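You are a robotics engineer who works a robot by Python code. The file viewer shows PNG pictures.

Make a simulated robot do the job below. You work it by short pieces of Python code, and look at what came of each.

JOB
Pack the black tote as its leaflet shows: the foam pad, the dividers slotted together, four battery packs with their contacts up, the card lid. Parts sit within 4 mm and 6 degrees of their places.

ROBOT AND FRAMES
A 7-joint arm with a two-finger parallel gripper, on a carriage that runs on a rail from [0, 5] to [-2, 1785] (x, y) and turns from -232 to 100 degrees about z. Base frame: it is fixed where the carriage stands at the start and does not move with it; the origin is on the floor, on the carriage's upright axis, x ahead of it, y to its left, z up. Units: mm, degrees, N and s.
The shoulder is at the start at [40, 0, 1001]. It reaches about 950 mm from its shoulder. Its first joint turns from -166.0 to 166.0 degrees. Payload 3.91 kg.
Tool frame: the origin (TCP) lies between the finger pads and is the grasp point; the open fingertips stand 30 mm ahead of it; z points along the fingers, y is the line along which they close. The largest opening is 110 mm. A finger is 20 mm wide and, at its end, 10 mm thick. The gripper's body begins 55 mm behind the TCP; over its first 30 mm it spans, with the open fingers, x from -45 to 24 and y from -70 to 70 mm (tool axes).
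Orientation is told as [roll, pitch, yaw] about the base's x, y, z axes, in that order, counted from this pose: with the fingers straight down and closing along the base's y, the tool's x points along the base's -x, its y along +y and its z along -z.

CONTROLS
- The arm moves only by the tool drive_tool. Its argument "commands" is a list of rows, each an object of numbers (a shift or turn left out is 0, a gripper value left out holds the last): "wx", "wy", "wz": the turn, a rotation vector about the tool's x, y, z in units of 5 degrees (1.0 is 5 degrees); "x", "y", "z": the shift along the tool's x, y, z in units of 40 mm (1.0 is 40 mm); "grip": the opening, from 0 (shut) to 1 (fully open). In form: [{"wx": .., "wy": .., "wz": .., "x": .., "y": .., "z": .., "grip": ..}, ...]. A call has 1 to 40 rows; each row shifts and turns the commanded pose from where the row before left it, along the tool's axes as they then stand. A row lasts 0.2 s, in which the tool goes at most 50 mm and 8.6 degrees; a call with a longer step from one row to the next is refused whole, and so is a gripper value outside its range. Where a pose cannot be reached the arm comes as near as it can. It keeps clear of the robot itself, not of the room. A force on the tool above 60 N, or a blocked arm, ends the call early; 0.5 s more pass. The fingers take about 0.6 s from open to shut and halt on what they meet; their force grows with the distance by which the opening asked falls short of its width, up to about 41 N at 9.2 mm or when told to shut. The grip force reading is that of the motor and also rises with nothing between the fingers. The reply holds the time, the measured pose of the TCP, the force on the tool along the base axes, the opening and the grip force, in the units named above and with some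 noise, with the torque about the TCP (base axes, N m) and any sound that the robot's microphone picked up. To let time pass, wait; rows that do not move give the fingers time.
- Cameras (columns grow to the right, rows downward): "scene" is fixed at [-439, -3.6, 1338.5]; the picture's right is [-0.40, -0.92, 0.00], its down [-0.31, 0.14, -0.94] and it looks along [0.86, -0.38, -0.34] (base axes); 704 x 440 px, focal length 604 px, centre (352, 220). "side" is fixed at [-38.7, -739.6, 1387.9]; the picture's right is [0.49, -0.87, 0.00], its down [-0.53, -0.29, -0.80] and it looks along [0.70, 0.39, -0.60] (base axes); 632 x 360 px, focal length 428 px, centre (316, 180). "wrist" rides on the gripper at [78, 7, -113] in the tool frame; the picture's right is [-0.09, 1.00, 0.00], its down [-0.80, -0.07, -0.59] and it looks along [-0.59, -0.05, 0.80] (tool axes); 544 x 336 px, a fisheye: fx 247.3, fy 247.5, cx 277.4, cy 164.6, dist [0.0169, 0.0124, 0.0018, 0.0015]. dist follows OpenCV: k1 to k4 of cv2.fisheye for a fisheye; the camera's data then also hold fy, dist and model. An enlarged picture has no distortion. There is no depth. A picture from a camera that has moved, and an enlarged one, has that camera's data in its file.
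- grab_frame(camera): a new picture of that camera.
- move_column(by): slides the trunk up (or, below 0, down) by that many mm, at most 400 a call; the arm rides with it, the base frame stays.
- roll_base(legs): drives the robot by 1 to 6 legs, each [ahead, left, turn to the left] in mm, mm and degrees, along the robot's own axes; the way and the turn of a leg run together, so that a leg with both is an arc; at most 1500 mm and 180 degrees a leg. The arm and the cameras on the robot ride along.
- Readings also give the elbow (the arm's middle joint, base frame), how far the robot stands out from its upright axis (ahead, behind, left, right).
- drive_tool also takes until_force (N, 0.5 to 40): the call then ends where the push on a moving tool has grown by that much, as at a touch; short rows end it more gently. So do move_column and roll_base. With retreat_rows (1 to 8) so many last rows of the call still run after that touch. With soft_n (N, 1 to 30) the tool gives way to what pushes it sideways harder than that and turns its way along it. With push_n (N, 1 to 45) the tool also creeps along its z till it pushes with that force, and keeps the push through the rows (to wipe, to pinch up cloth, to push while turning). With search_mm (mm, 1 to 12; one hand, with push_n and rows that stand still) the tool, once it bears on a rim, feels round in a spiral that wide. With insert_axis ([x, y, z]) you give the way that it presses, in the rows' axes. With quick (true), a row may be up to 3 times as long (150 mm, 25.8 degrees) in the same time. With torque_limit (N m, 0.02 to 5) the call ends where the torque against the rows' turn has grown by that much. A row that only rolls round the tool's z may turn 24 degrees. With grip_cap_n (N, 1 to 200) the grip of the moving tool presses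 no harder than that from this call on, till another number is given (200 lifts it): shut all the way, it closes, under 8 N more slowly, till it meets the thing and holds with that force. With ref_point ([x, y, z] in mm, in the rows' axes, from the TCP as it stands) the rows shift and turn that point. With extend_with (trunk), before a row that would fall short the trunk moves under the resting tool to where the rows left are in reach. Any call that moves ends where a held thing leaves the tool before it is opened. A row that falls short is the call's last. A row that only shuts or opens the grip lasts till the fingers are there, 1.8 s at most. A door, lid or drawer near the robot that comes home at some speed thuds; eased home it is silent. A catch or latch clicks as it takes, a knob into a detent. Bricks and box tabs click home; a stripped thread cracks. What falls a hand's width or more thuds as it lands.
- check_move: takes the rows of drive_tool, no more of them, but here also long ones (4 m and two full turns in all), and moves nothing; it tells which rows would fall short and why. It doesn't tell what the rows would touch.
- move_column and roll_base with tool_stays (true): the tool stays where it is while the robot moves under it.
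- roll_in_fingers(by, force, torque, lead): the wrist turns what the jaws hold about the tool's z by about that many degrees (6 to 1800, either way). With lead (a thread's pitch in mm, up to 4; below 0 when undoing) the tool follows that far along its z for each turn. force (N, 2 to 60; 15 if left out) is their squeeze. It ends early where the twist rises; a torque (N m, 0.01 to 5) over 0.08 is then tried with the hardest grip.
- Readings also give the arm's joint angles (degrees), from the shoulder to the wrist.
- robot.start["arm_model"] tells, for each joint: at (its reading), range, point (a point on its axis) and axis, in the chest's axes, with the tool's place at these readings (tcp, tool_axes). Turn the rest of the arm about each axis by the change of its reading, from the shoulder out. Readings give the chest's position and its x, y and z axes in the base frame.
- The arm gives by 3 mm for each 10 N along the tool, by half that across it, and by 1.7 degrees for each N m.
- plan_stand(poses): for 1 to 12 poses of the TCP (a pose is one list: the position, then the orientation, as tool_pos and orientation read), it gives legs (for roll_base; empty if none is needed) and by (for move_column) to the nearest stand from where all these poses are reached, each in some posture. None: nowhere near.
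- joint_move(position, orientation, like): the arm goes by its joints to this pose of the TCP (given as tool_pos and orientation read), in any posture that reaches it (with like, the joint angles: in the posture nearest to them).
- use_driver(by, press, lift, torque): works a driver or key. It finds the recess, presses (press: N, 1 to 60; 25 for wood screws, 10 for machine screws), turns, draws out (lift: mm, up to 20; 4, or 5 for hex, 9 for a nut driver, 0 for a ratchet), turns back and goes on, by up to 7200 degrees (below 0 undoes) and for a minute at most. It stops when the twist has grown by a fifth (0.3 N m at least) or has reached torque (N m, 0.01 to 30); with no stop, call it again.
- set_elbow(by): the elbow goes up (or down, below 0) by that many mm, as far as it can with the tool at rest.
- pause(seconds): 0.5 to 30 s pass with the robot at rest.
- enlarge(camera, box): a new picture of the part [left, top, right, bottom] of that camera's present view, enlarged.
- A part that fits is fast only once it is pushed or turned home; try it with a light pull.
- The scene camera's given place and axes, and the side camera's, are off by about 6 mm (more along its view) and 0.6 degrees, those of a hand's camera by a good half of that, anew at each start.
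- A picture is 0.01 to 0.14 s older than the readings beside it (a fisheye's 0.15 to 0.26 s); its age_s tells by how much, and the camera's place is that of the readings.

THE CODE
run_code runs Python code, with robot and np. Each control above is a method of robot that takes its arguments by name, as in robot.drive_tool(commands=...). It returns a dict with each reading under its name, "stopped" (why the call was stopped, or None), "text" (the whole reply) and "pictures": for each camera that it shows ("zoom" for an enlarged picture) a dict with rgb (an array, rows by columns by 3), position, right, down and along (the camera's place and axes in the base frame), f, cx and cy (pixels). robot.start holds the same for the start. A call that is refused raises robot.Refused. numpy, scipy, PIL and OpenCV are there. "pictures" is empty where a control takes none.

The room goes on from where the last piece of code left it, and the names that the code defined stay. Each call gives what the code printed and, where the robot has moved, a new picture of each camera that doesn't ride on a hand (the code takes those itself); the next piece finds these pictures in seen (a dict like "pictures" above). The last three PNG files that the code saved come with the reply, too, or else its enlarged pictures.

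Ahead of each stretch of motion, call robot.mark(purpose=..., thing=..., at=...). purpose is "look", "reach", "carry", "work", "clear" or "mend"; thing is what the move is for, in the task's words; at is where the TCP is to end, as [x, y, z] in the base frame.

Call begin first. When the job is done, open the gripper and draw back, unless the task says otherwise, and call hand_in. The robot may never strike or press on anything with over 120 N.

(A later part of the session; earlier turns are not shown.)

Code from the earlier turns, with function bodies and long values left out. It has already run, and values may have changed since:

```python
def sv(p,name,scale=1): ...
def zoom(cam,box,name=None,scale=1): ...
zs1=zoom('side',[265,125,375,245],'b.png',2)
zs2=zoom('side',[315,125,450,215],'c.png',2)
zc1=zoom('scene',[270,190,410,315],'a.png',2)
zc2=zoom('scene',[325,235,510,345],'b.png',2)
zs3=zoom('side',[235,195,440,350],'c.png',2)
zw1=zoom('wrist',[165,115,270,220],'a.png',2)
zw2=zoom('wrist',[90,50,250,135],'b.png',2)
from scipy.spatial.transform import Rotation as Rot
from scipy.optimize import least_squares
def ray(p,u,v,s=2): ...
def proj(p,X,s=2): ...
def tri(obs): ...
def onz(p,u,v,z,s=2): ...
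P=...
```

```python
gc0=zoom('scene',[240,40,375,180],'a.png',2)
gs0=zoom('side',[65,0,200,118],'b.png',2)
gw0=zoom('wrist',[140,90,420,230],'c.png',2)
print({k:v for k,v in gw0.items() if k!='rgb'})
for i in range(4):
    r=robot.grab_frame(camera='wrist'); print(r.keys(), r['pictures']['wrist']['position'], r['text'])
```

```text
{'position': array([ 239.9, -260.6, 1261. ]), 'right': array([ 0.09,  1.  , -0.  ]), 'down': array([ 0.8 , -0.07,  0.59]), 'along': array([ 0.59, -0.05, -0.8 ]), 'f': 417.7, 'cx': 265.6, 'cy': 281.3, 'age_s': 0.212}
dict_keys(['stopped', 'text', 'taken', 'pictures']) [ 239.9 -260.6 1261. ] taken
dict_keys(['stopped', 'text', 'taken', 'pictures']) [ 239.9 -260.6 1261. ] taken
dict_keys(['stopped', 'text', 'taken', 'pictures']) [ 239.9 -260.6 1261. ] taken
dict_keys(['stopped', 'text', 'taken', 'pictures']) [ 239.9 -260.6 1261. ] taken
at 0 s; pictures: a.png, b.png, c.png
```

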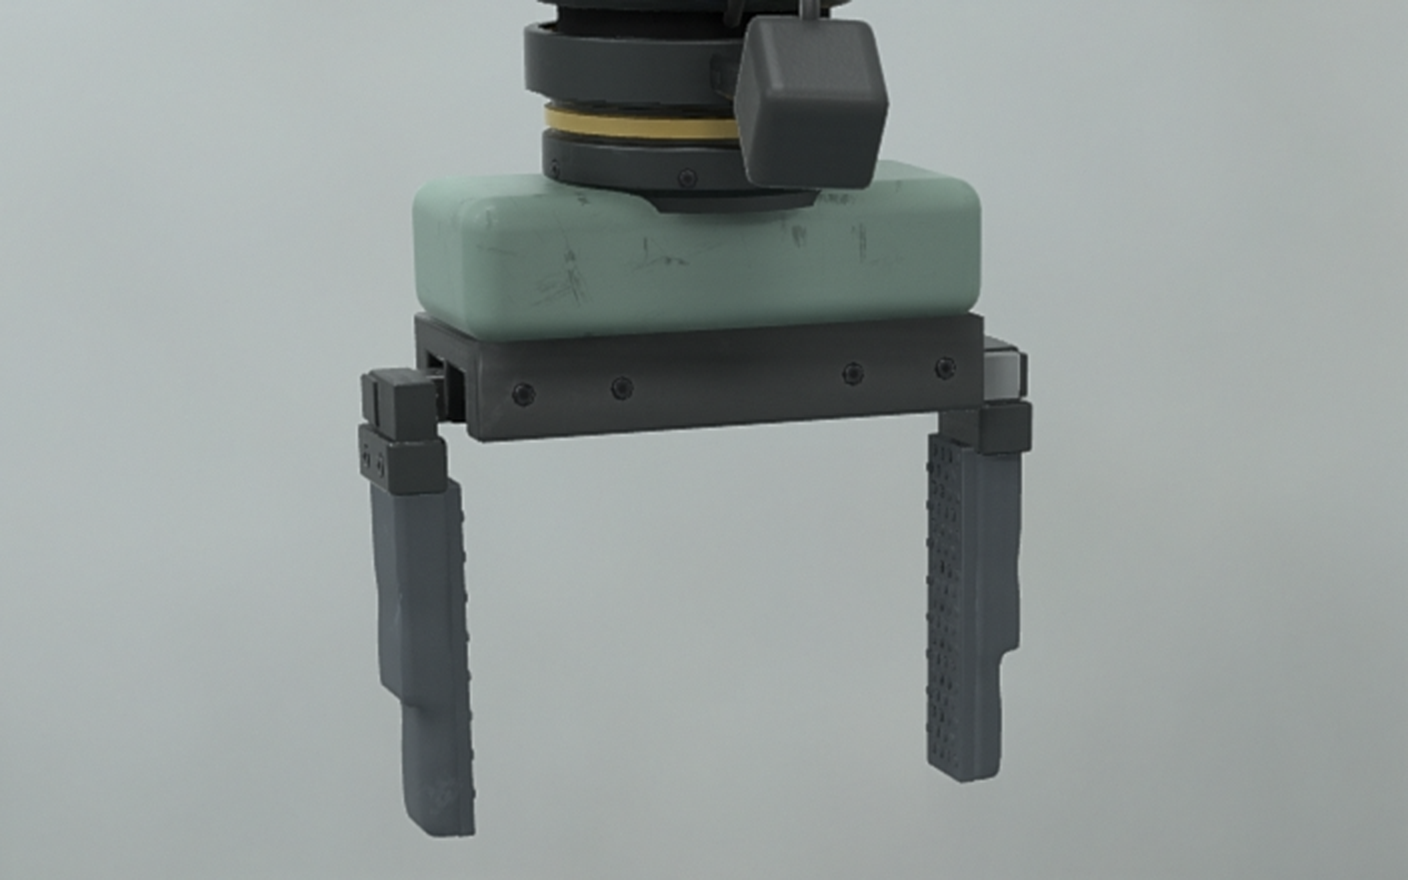

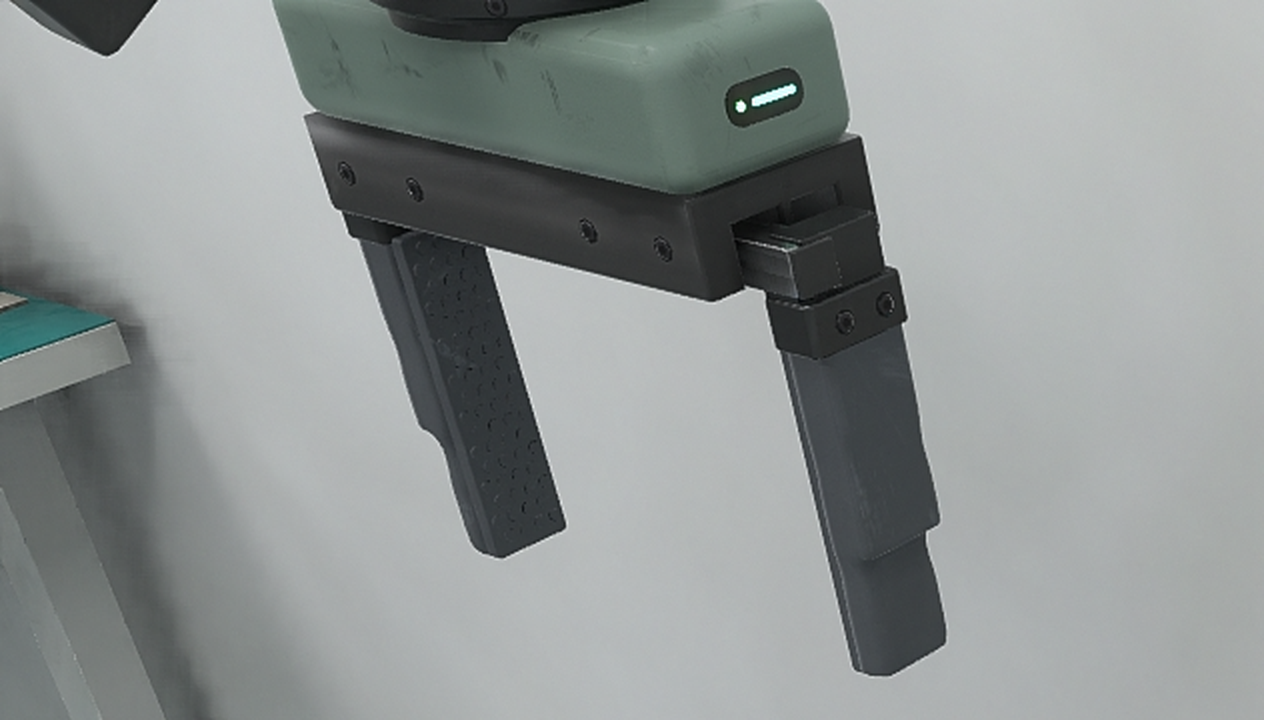

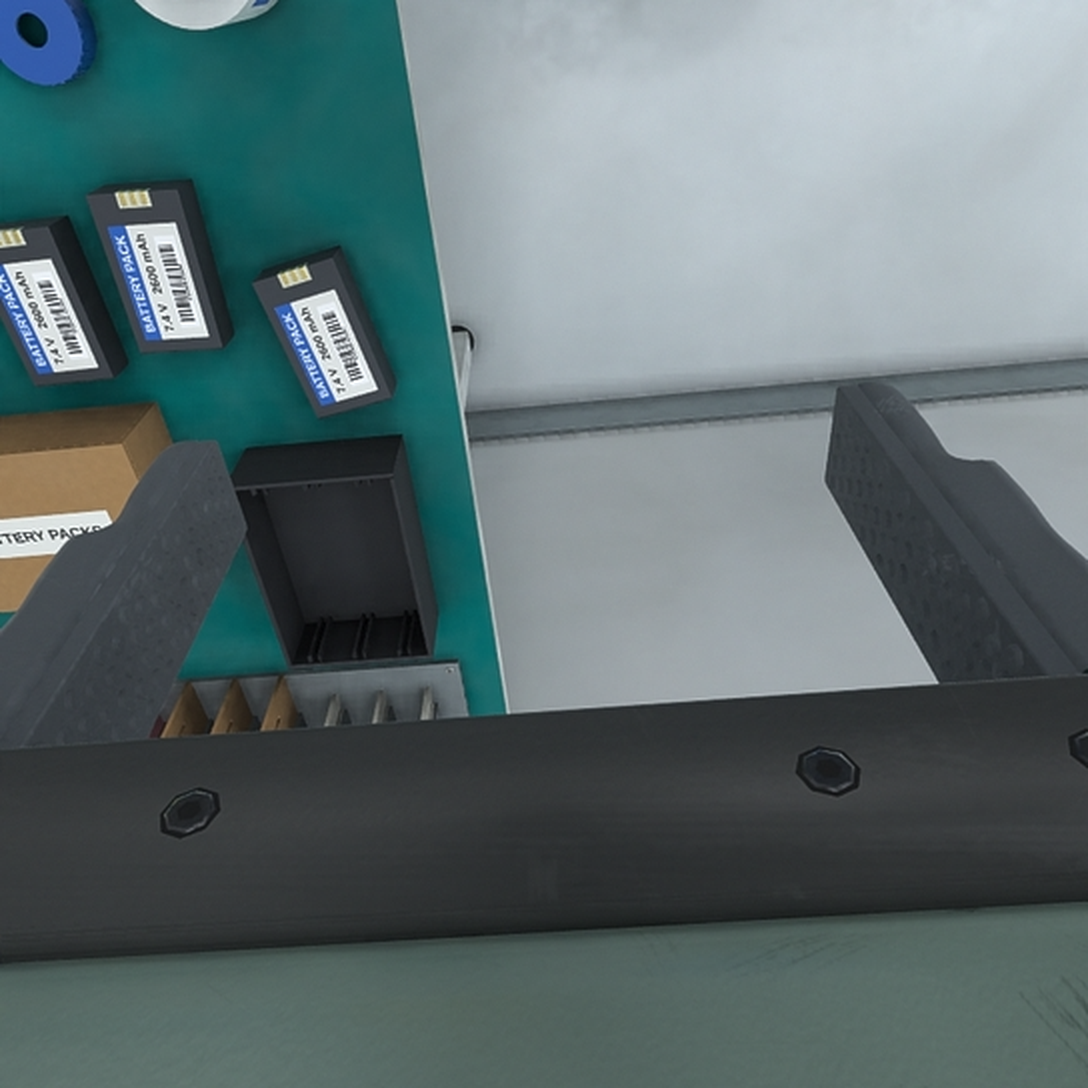

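```python
gw1=zoom('wrist',[105,115,215,250],'a.png',2)
gw2=zoom('wrist',[340,100,450,235],'b.png',2)
np.set_printoptions(precision=4,suppress=True,linewidth=150)
for g in (gw1,gw2,zs1): print({k:v for k,v in g.items() if k!='rgb'})
print({k:v for k,v in robot.start['pictures']['side'].items() if k!='rgb'})
print({k:v for k,v in robot.start['pictures']['scene'].items() if k!='rgb'})
```

```text
{'position': array([ 239.9, -260.6, 1261. ]), 'right': array([ 0.0893,  0.996 , -0.0007]), 'down': array([ 0.8006, -0.0714,  0.5948]), 'along': array([ 0.5924, -0.0536, -0.8039]), 'f': 814.2, 'cx': 728.1, 'cy': 195.9, 'age_s': 0.212}
{'position': array([ 239.9, -260.6, 1261. ]), 'right': array([ 0.0893,  0.996 , -0.0007]), 'down': array([ 0.8006, -0.0714,  0.5948]), 'along': array([ 0.5924, -0.0536, -0.8039]), 'f': 819.1, 'cx': -182.9, 'cy': 259.6, 'age_s': 0.212}
{'position': array([ -38.7, -739.6, 1387.9]), 'right': array([ 0.4856, -0.8742,  0.    ]), 'down': array([-0.5282, -0.2934, -0.7968]), 'along': array([ 0.6966,  0.387 , -0.6042]), 'f': 1283.9, 'cx': 304.0, 'cy': 165.0, 'age_s': 0.048}
{'position': array([ -38.7, -739.6, 1387.9]), 'right': array([ 0.4856, -0.8742,  0.    ]), 'down': array([-0.5282, -0.2934, -0.7968]), 'along': array([ 0.6966,  0.387 , -0.6042]), 'f': 428.0, 'cx': 316.0, 'cy': 180.0, 'age_s': 0.048}
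{'position': array([-439. ,   -3.6, 1338.5]), 'right': array([-0.3993, -0.9168,  0.    ]), 'down': array([-0.3132,  0.1364, -0.9398]), 'along': array([ 0.8616, -0.3753, -0.3417]), 'f': 604.4, 'cx': 352.0, 'cy': 220.0, 'age_s': 0.046}
at 0 s; pictures: a.png, b.png
```

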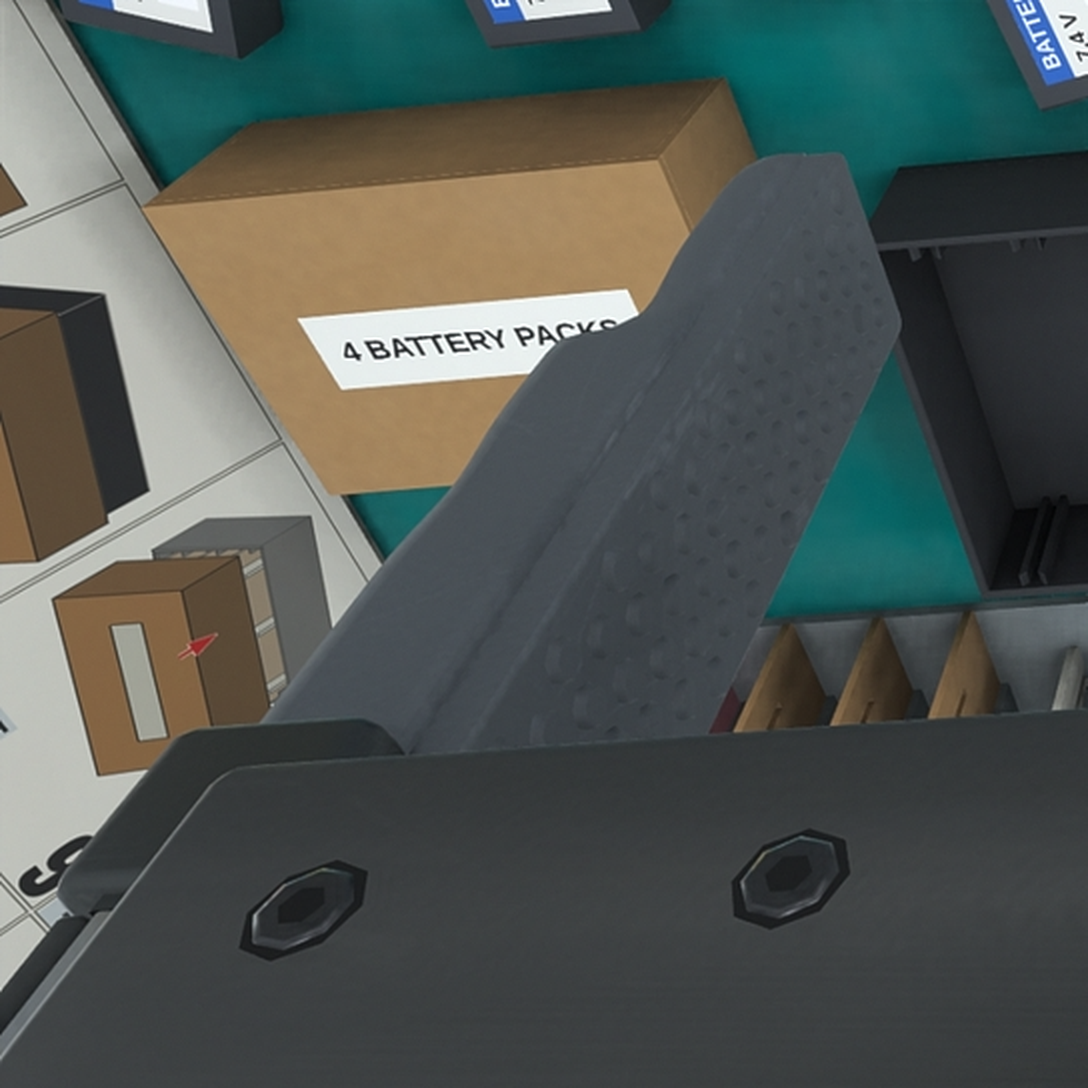

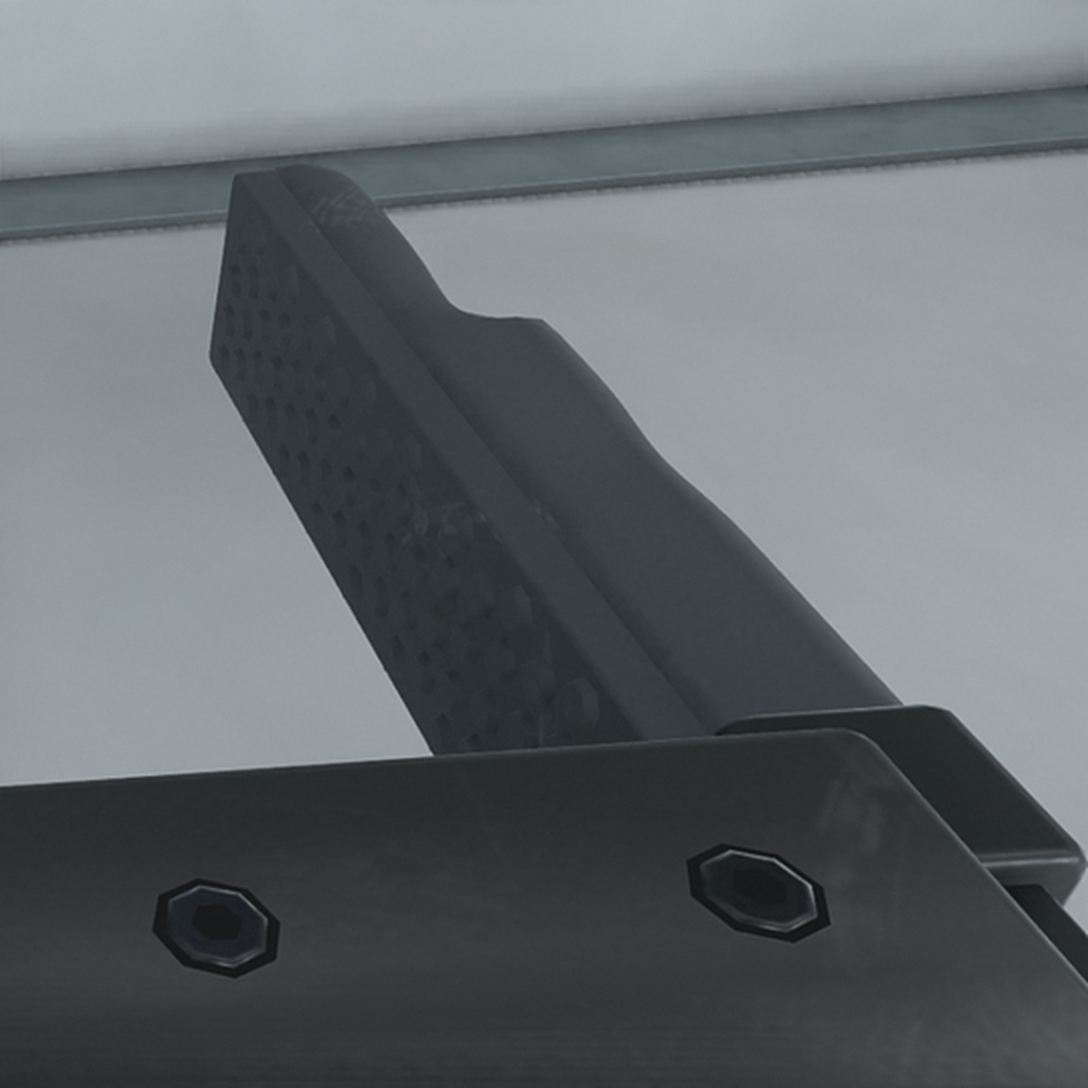

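```python
R0=np.diag([-1.,1,-1])
def Rori(o): return Rot.from_euler('xyz',o,degrees=True).as_matrix()@R0
def ori(R): return Rot.from_matrix(R@R0.T).as_euler('xyz',degrees=True)
def camR(p):
    M=np.stack([p['right'],p['down'],p['along']],1); U,_,Vt=np.linalg.svd(M); return U@Vt
def camname(p):
    if abs(p['position'][0]+439)<0.01 and abs(p['position'][1]+3.6)<0.01: return 'scene'
    if abs(p['position'][0]+38.7)<0.01 and abs(p['position'][1]+739.6)<0.01: return 'side'
    return 'wrist'
T0=(np.array(robot.start['tool_pos']),Rori(robot.start['orientation']))
print(robot.start['tool_pos'],robot.start['orientation'])
Rtc=T0[1].T@camR(gw1); ptc=T0[1].T@(gw1['position']-T0[0]); print(Rtc,ptc)
CE={c:np.zeros(6) for c in ('scene','side','wrist')}
def corr(p,ce=None):
    e=(ce or CE)[camname(p)]; R=camR(p)
    R2=R@Rot.from_rotvec(np.radians(e[3:])).as_matrix()
    q=dict(p); q['position']=p['position']+R@e[:3]; q['right'],q['down'],q['along']=R2.T
    return q
TF={'s1':[(gw1,303,910),(gc0,945,368),(gs0,662,249)],'s2':[(gw1,791,878),(gc0,853,373),(gs0,588,231)],
's3':[(gw2,216,927),(gc0,622,388),(gs0,414,189)],'s4':[(gw2,759,892),(gc0,524,394),(gs0,346,173)],
'f-+':[(gw1,846,153),(gc0,963,783),(gs0,856,671)],'f--':[(gw1,903,324),(gc0,927,764)],
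'f++':[(gw2,234,173),(gc0,476,835),(gs0,501,559)],'f+-':[(gw2,208,361),(gs0,567,529)]}
def toolpts(g):
    xs,zs,a,b,fx,fy,fz=g
    return {'s1':[xs,-a,zs],'s2':[xs,-b,zs],'s3':[xs,b,zs],'s4':[xs,a,zs],'f-+':[fx,-fy,fz],'f--':[-fx,-fy,fz],'f++':[fx,fy,fz],'f+-':[-fx,fy,fz]}
P['lC'].append((gw1,329,494))
keys=list(P)
x0=np.r_[np.zeros(18),[22,-65,48,26,10,55,30],np.concatenate([tri(P[k])[0] for k in keys])]
def res(x):
    ce={'scene':x[:6],'side':x[6:12],'wrist':x[12:18]}
    out=[x[:3]/[4,4,8],x[3:6]/0.4,x[6:9]/[4,4,8],x[9:12]/0.4,x[12:15]/[2.5,2.5,4],x[15:18]/0.25,(x[22:25]-[10,55,30])/0.4]
    tp=toolpts(x[18:25]); cache={}
    def c(p):
        if id(p) not in cache: cache[id(p)]=corr(p,ce)
        return cache[id(p)]
    for k,ob in TF.items():
        X=T0[0]+T0[1]@np.array(tp[k])
        for p,u,v in ob: out.append((proj(c(p),X)-[u,v])/2)
    Xs=x[25:].reshape(-1,3)
    for k,X in zip(keys,Xs):
        for p,u,v in P[k]: out.append((proj(c(p),X)-[u,v])/1.5)
    D=dict(zip(keys,Xs))
    for grp in (['tA','tB','tC','tD'],['tA0','tB0','tD0','lA0','tabl'],['lA','lB','lC','lD'],[k for k in keys if k[0]=='b']):
        zz=np.array([D[k][2] for k in grp]); out.append((zz-zz.mean())/0.2)
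    return np.concatenate(out)
s=least_squares(res,x0,loss='soft_l1')
np.set_printoptions(precision=2,suppress=True,linewidth=150)
cov=np.linalg.inv(s.jac.T@s.jac); sd=np.sqrt(np.diag(cov))
print(s.cost,len(s.fun),np.abs(s.fun).max()); print(s.x[:18].reshape(3,6)); print(sd[:18].reshape(3,6)); print(s.x[18:25])
for k,X,e in zip(keys,s.x[25:].reshape(-1,3),sd[25:].reshape(-1,3)): print(k,X,e)
CE={'scene':s.x[:6].copy(),'side':s.x[6:12].copy(),'wrist':s.x[12:18].copy()}; G=s.x[18:25].copy()
```

```text
[318.6, -267.5, 1147.7] [-0.1, 0.0, 0.0]
[[-0.0893 -0.8007 -0.5924]
 [ 0.996  -0.0724 -0.0522]
 [-0.0011 -0.5947  0.8039]] [  78.7       6.7022 -113.3119]
36.504320859420076 259 1.9463095254771663
[[-1.96  2.32 -0.71 -0.28  0.11 -0.36]
 [-2.17  1.52  5.69  0.14 -0.03 -0.27]
 [ 0.03 -2.56  7.64  0.14  0.33  0.27]]
[[1.44 1.48 5.53 0.09 0.1  0.06]
 [2.14 1.29 4.02 0.1  0.15 0.09]
 [0.13 0.47 1.11 0.14 0.07 0.05]]
[ 23.75 -63.9   45.49  24.93   9.68  55.45  29.91]
tA [ 472.41 -355.58  849.29] [1.6  0.79 1.99]
tB [ 472.56 -452.09  849.26] [1.58 1.37 1.99]
tC [ 610.8  -451.6   849.34] [2.52 1.43 1.99]
tD [ 610.58 -355.65  849.27] [2.51 0.9  1.99]
tA0 [ 470.47 -355.81  802.96] [1.57 0.78 2.3 ]
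tB0 [ 470.77 -451.78  802.95] [1.6  1.37 2.3 ]
tD0 [ 610.71 -355.85  802.87] [2.61 0.89 2.31]
lA [ 435.44 -494.57  854.8 ] [1.33 1.64 1.95]
lB [ 436.4  -642.36  854.84] [1.4  2.61 1.95]
lC [ 541.2  -642.58  854.94] [2.08 2.67 1.96]
lD [ 540.66 -494.23  854.91] [2.09 1.69 1.95]
lA0 [ 435.85 -495.53  802.89] [1.47 1.69 2.3 ]
scr1 [ 661.8  -354.78  807.55] [3.23 1.01 2.51]
scr2 [ 662.61 -601.05  807.85] [3.2  2.45 2.41]
b1A [ 358.73 -368.54  824.43] [0.97 0.83 2.1 ]
b1B [ 367.48 -411.78  824.37] [1.01 1.08 2.11]
b1C [ 445.48 -396.59  824.42] [1.47 1.03 2.11]
b1D [ 436.67 -352.72  824.41] [1.42 0.8  2.11]
b2B [ 319.05 -479.06  824.43] [0.88 1.5  2.1 ]
b2C [ 398.53 -481.65  824.46] [1.18 1.54 2.11]
b2D [ 399.85 -436.72  824.35] [1.18 1.25 2.11]
b3A [ 331.61 -502.63  824.41] [0.94 1.66 2.11]
b3B [ 332.37 -547.71  824.44] [0.95 1.95 2.11]
b3C [ 410.93 -546.3   824.42] [1.28 1.99 2.11]
b3D [ 410.72 -501.42  824.31] [1.27 1.69 2.11]
b4A [ 334.19 -588.7   824.42] [0.98 2.22 2.11]
b4D [ 408.  -617.6  824.4] [1.28 2.44 2.11]
b4C [ 392.43 -659.11  824.46] [1.24 2.72 2.11]
b4B [ 317.84 -630.65  824.45] [0.99 2.53 2.11]
tabl [ 827.92 -319.03  802.9 ] [4.32 1.02 2.31]
at 0 s; pictures: none, as the robot has not moved
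```

```python
hc1=zoom('scene',[282,193,399,266],'a.png',2)
hs1=zoom('side',[345,138,450,198],'b.png',2)
hs2=zoom('side',[295,128,400,188],'c.png',2)
```

```text
at 0 s; pictures: a.png, b.png, c.png
```

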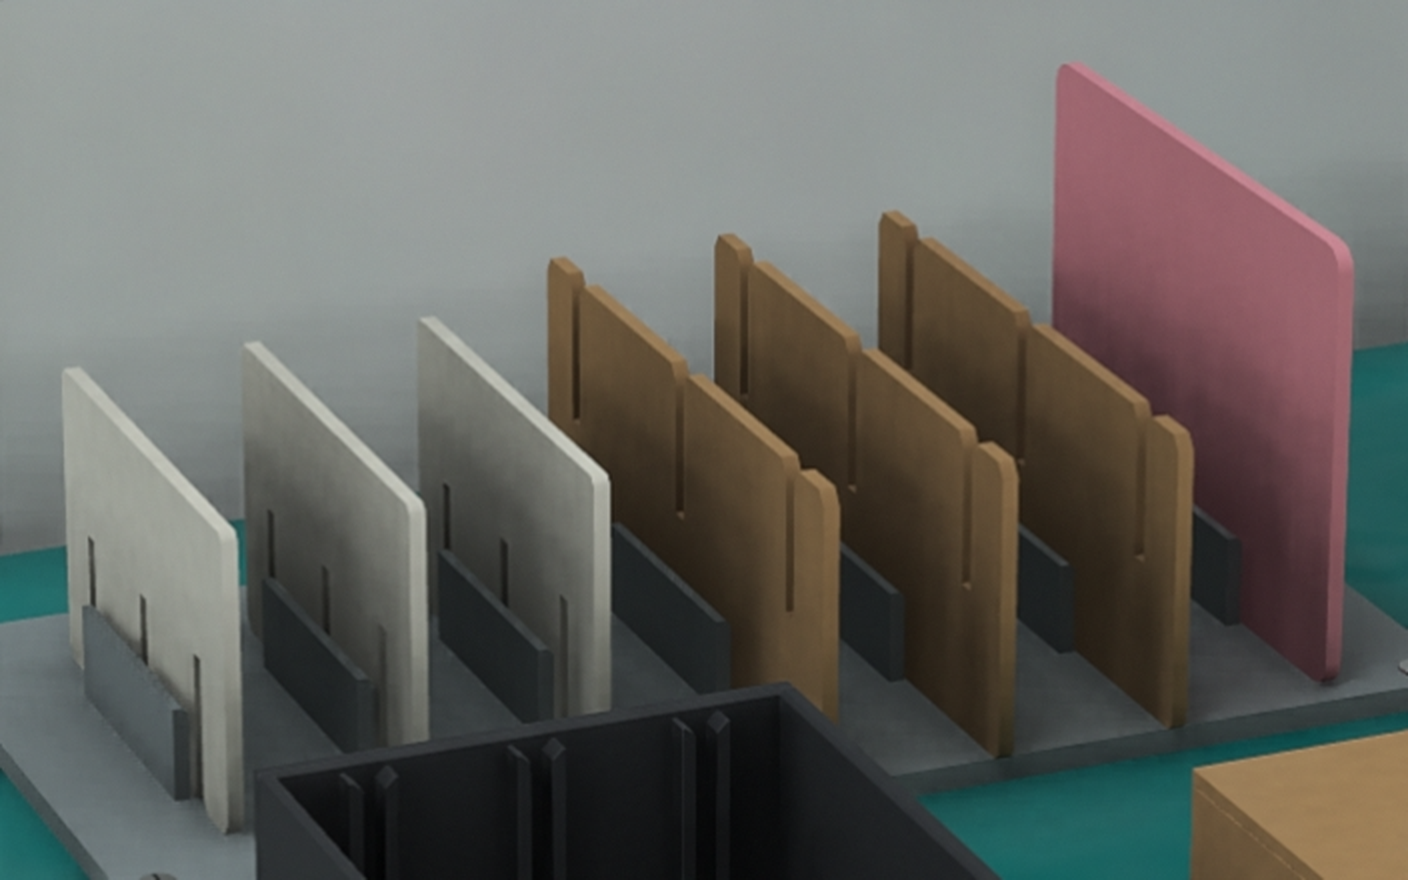

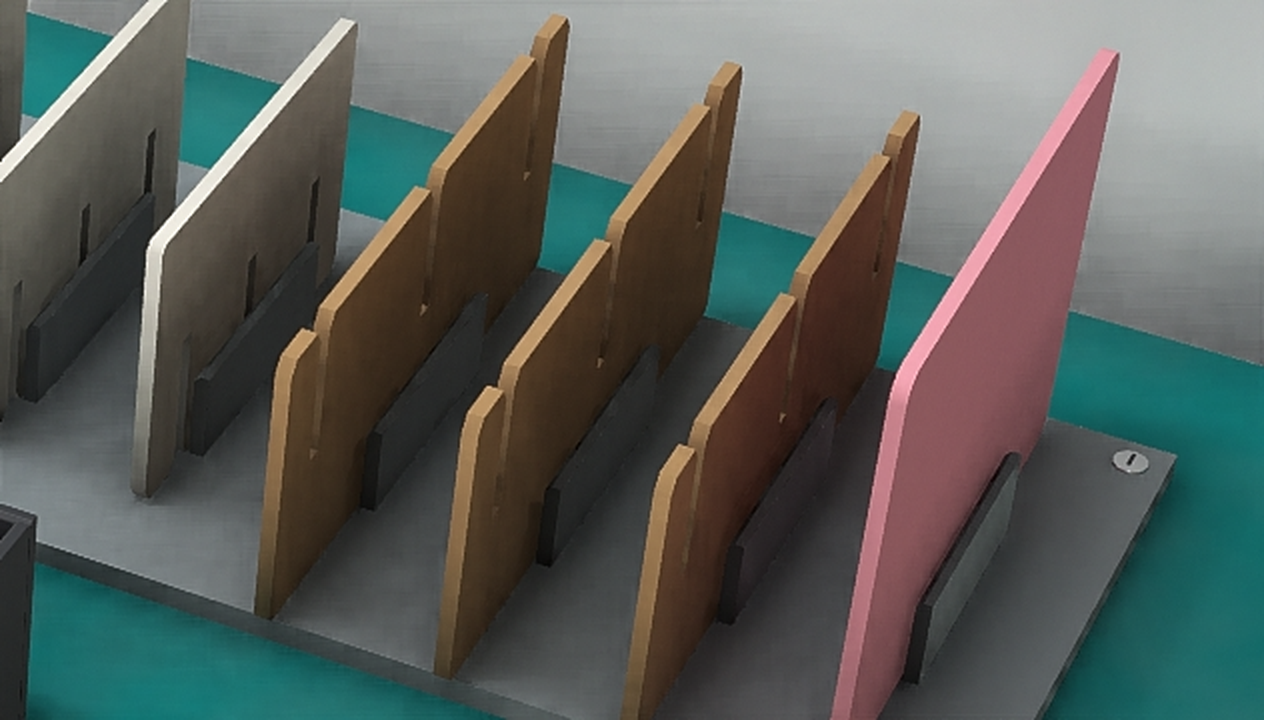

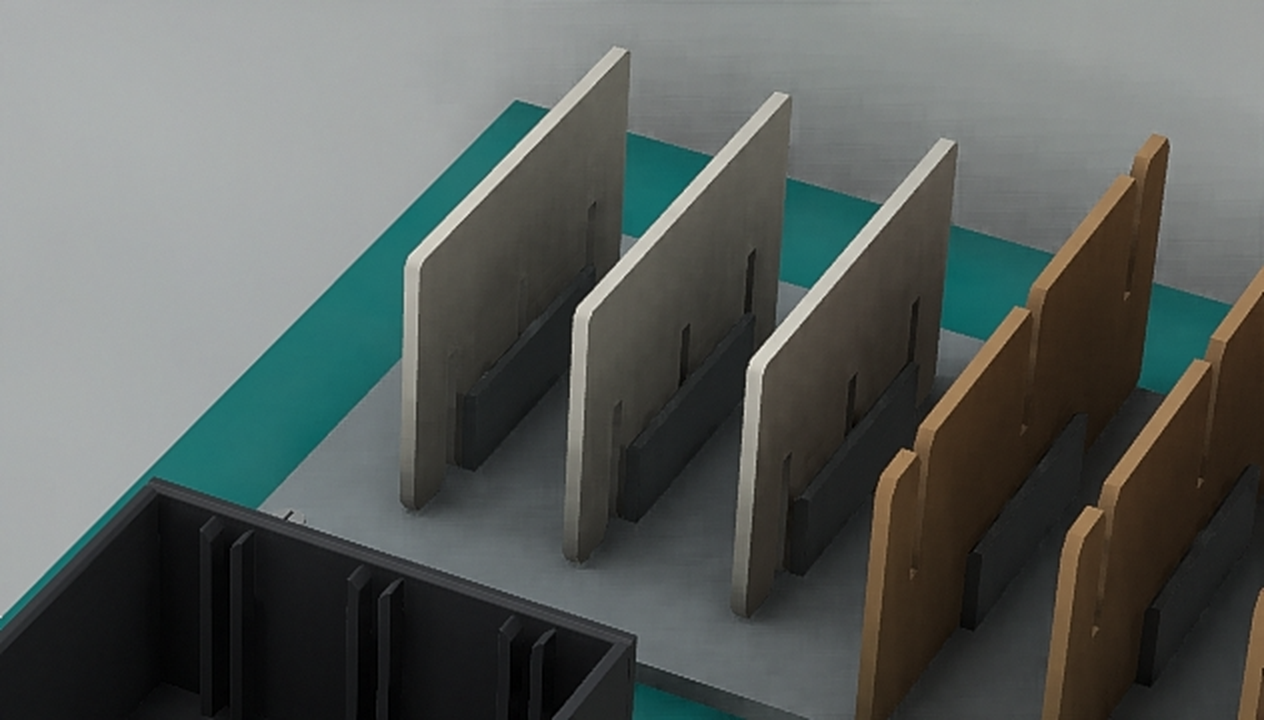

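```python
def tric(obs): return tri([(corr(p),u,v) for p,u,v in obs])
Q={
'pad_far':[(hc1,1072,64),(hs1,1110,50)],'pad_near':[(hc1,1338,245),(hs1,907,370)],
'B3_far':[(hc1,891,212),(hs1,910,112)],'B3_near':[(hc1,1180,427),(hs1,676,459)],
'B2_far':[(hc1,727,235),(hs1,732,63)],'B2_near':[(hc1,1003,453),(hs1,484,399)],
'B1_far':[(hc1,560,258),(hs1,558,16)],'B1_near':[(hc1,824,480),(hs1,298,340)],
'G3_far':[(hc1,428,318),(hs2,948,140)],'G3_near':[(hc1,599,474),(hs2,758,362)],
'G2_far':[(hc1,252,343),(hs2,782,93)],'G2_near':[(hc1,415,502),(hs2,585,307)],
'G1_far':[(hc1,72,368),(hs2,621,48)],'G1_near':[(hc1,226,529),(hs2,416,255)],
'B2_bot':[(hc1,1004,757),(hs1,444,677)],
'rib1':[(hc1,350,780),(hs2,206,527),(zw1,817,768)],'rib2':[(hc1,386,770),(hs2,237,541),(zw1,788,769)],
'rib3':[(hc1,519,753),(hs2,353,576),(zw1,689,777)],'rib4':[(hc1,554,744),(hs2,385,589),(zw1,662,778)],
'rib5':[(hc1,683,725),(hs2,504,627),(zw1,563,785)],'rib6':[(hc1,717,717),(hs2,537,640),(zw1,535,787)],
}
for k,o in Q.items(): print(k,*tric(o))
hs3=zoom('side',[260,163,365,223],'a.png',2)
hs4=zoom('side',[260,183,365,243])
hc2=zoom('scene',[290,242,407,315],'b.png',2)
hw1=zoom('wrist',[185,120,258,200],'c.png',2)
hs5=zoom('side',[350,155,455,215])
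hc3=zoom('scene',[370,238,487,311])
hs6=zoom('side',[320,200,436,296])
hc4=zoom('scene',[328,278,445,351]); hc5=zoom('scene',[400,272,517,345])
hs7=zoom('side',[235,222,350,305]); hs8=zoom('side',[295,260,410,348])
hw2=zoom('wrist',[150,55,245,128]); hw3=zoom('wrist',[92,68,175,128])
```

```text
pad_far [ 776.48 -582.27  894.15] [0.1, 0.1]
pad_near [ 662.74 -582.01  894.23] [0.1, 0.1]
B3_far [ 783.71 -547.21  865.91] [0.0, 0.0]
B3_near [ 657.17 -547.81  866.45] [0.6, 0.6]
B2_far [ 783.62 -512.48  865.91] [0.0, 0.0]
B2_near [ 657.58 -512.95  866.4 ] [0.6, 0.6]
B1_far [ 783.2  -477.68  866.03] [0.0, 0.0]
B1_near [ 657.77 -478.18  866.49] [0.6, 0.6]
G3_far [ 762.54 -443.03  865.69] [0.0, 0.0]
G3_near [ 675.92 -443.04  865.61] [0.1, 0.1]
G2_far [ 762.54 -408.22  865.7 ] [0.0, 0.0]
G2_near [ 676.15 -408.31  865.7 ] [0.1, 0.1]
G1_far [ 762.75 -373.43  865.6 ] [0.1, 0.1]
G1_near [ 676.21 -373.46  865.88] [0.0, 0.0]
B2_bot [ 654.36 -512.89  808.03] [0.0, 0.0]
rib1 [ 604.72 -370.01  848.33] [0.3, 0.7, 0.9]
rib2 [ 604.16 -376.59  848.67] [0.4, 1.2, 0.9]
rib3 [ 604.35 -399.94  848.52] [0.4, 0.7, 1.1]
rib4 [ 604.07 -406.32  848.7 ] [0.2, 0.9, 0.9]
rib5 [ 604.09 -429.66  848.64] [0.3, 0.7, 1.0]
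rib6 [ 603.92 -436.11  848.8 ] [0.4, 1.0, 1.1]
at 0 s; pictures: a.png, b.png, c.png
```

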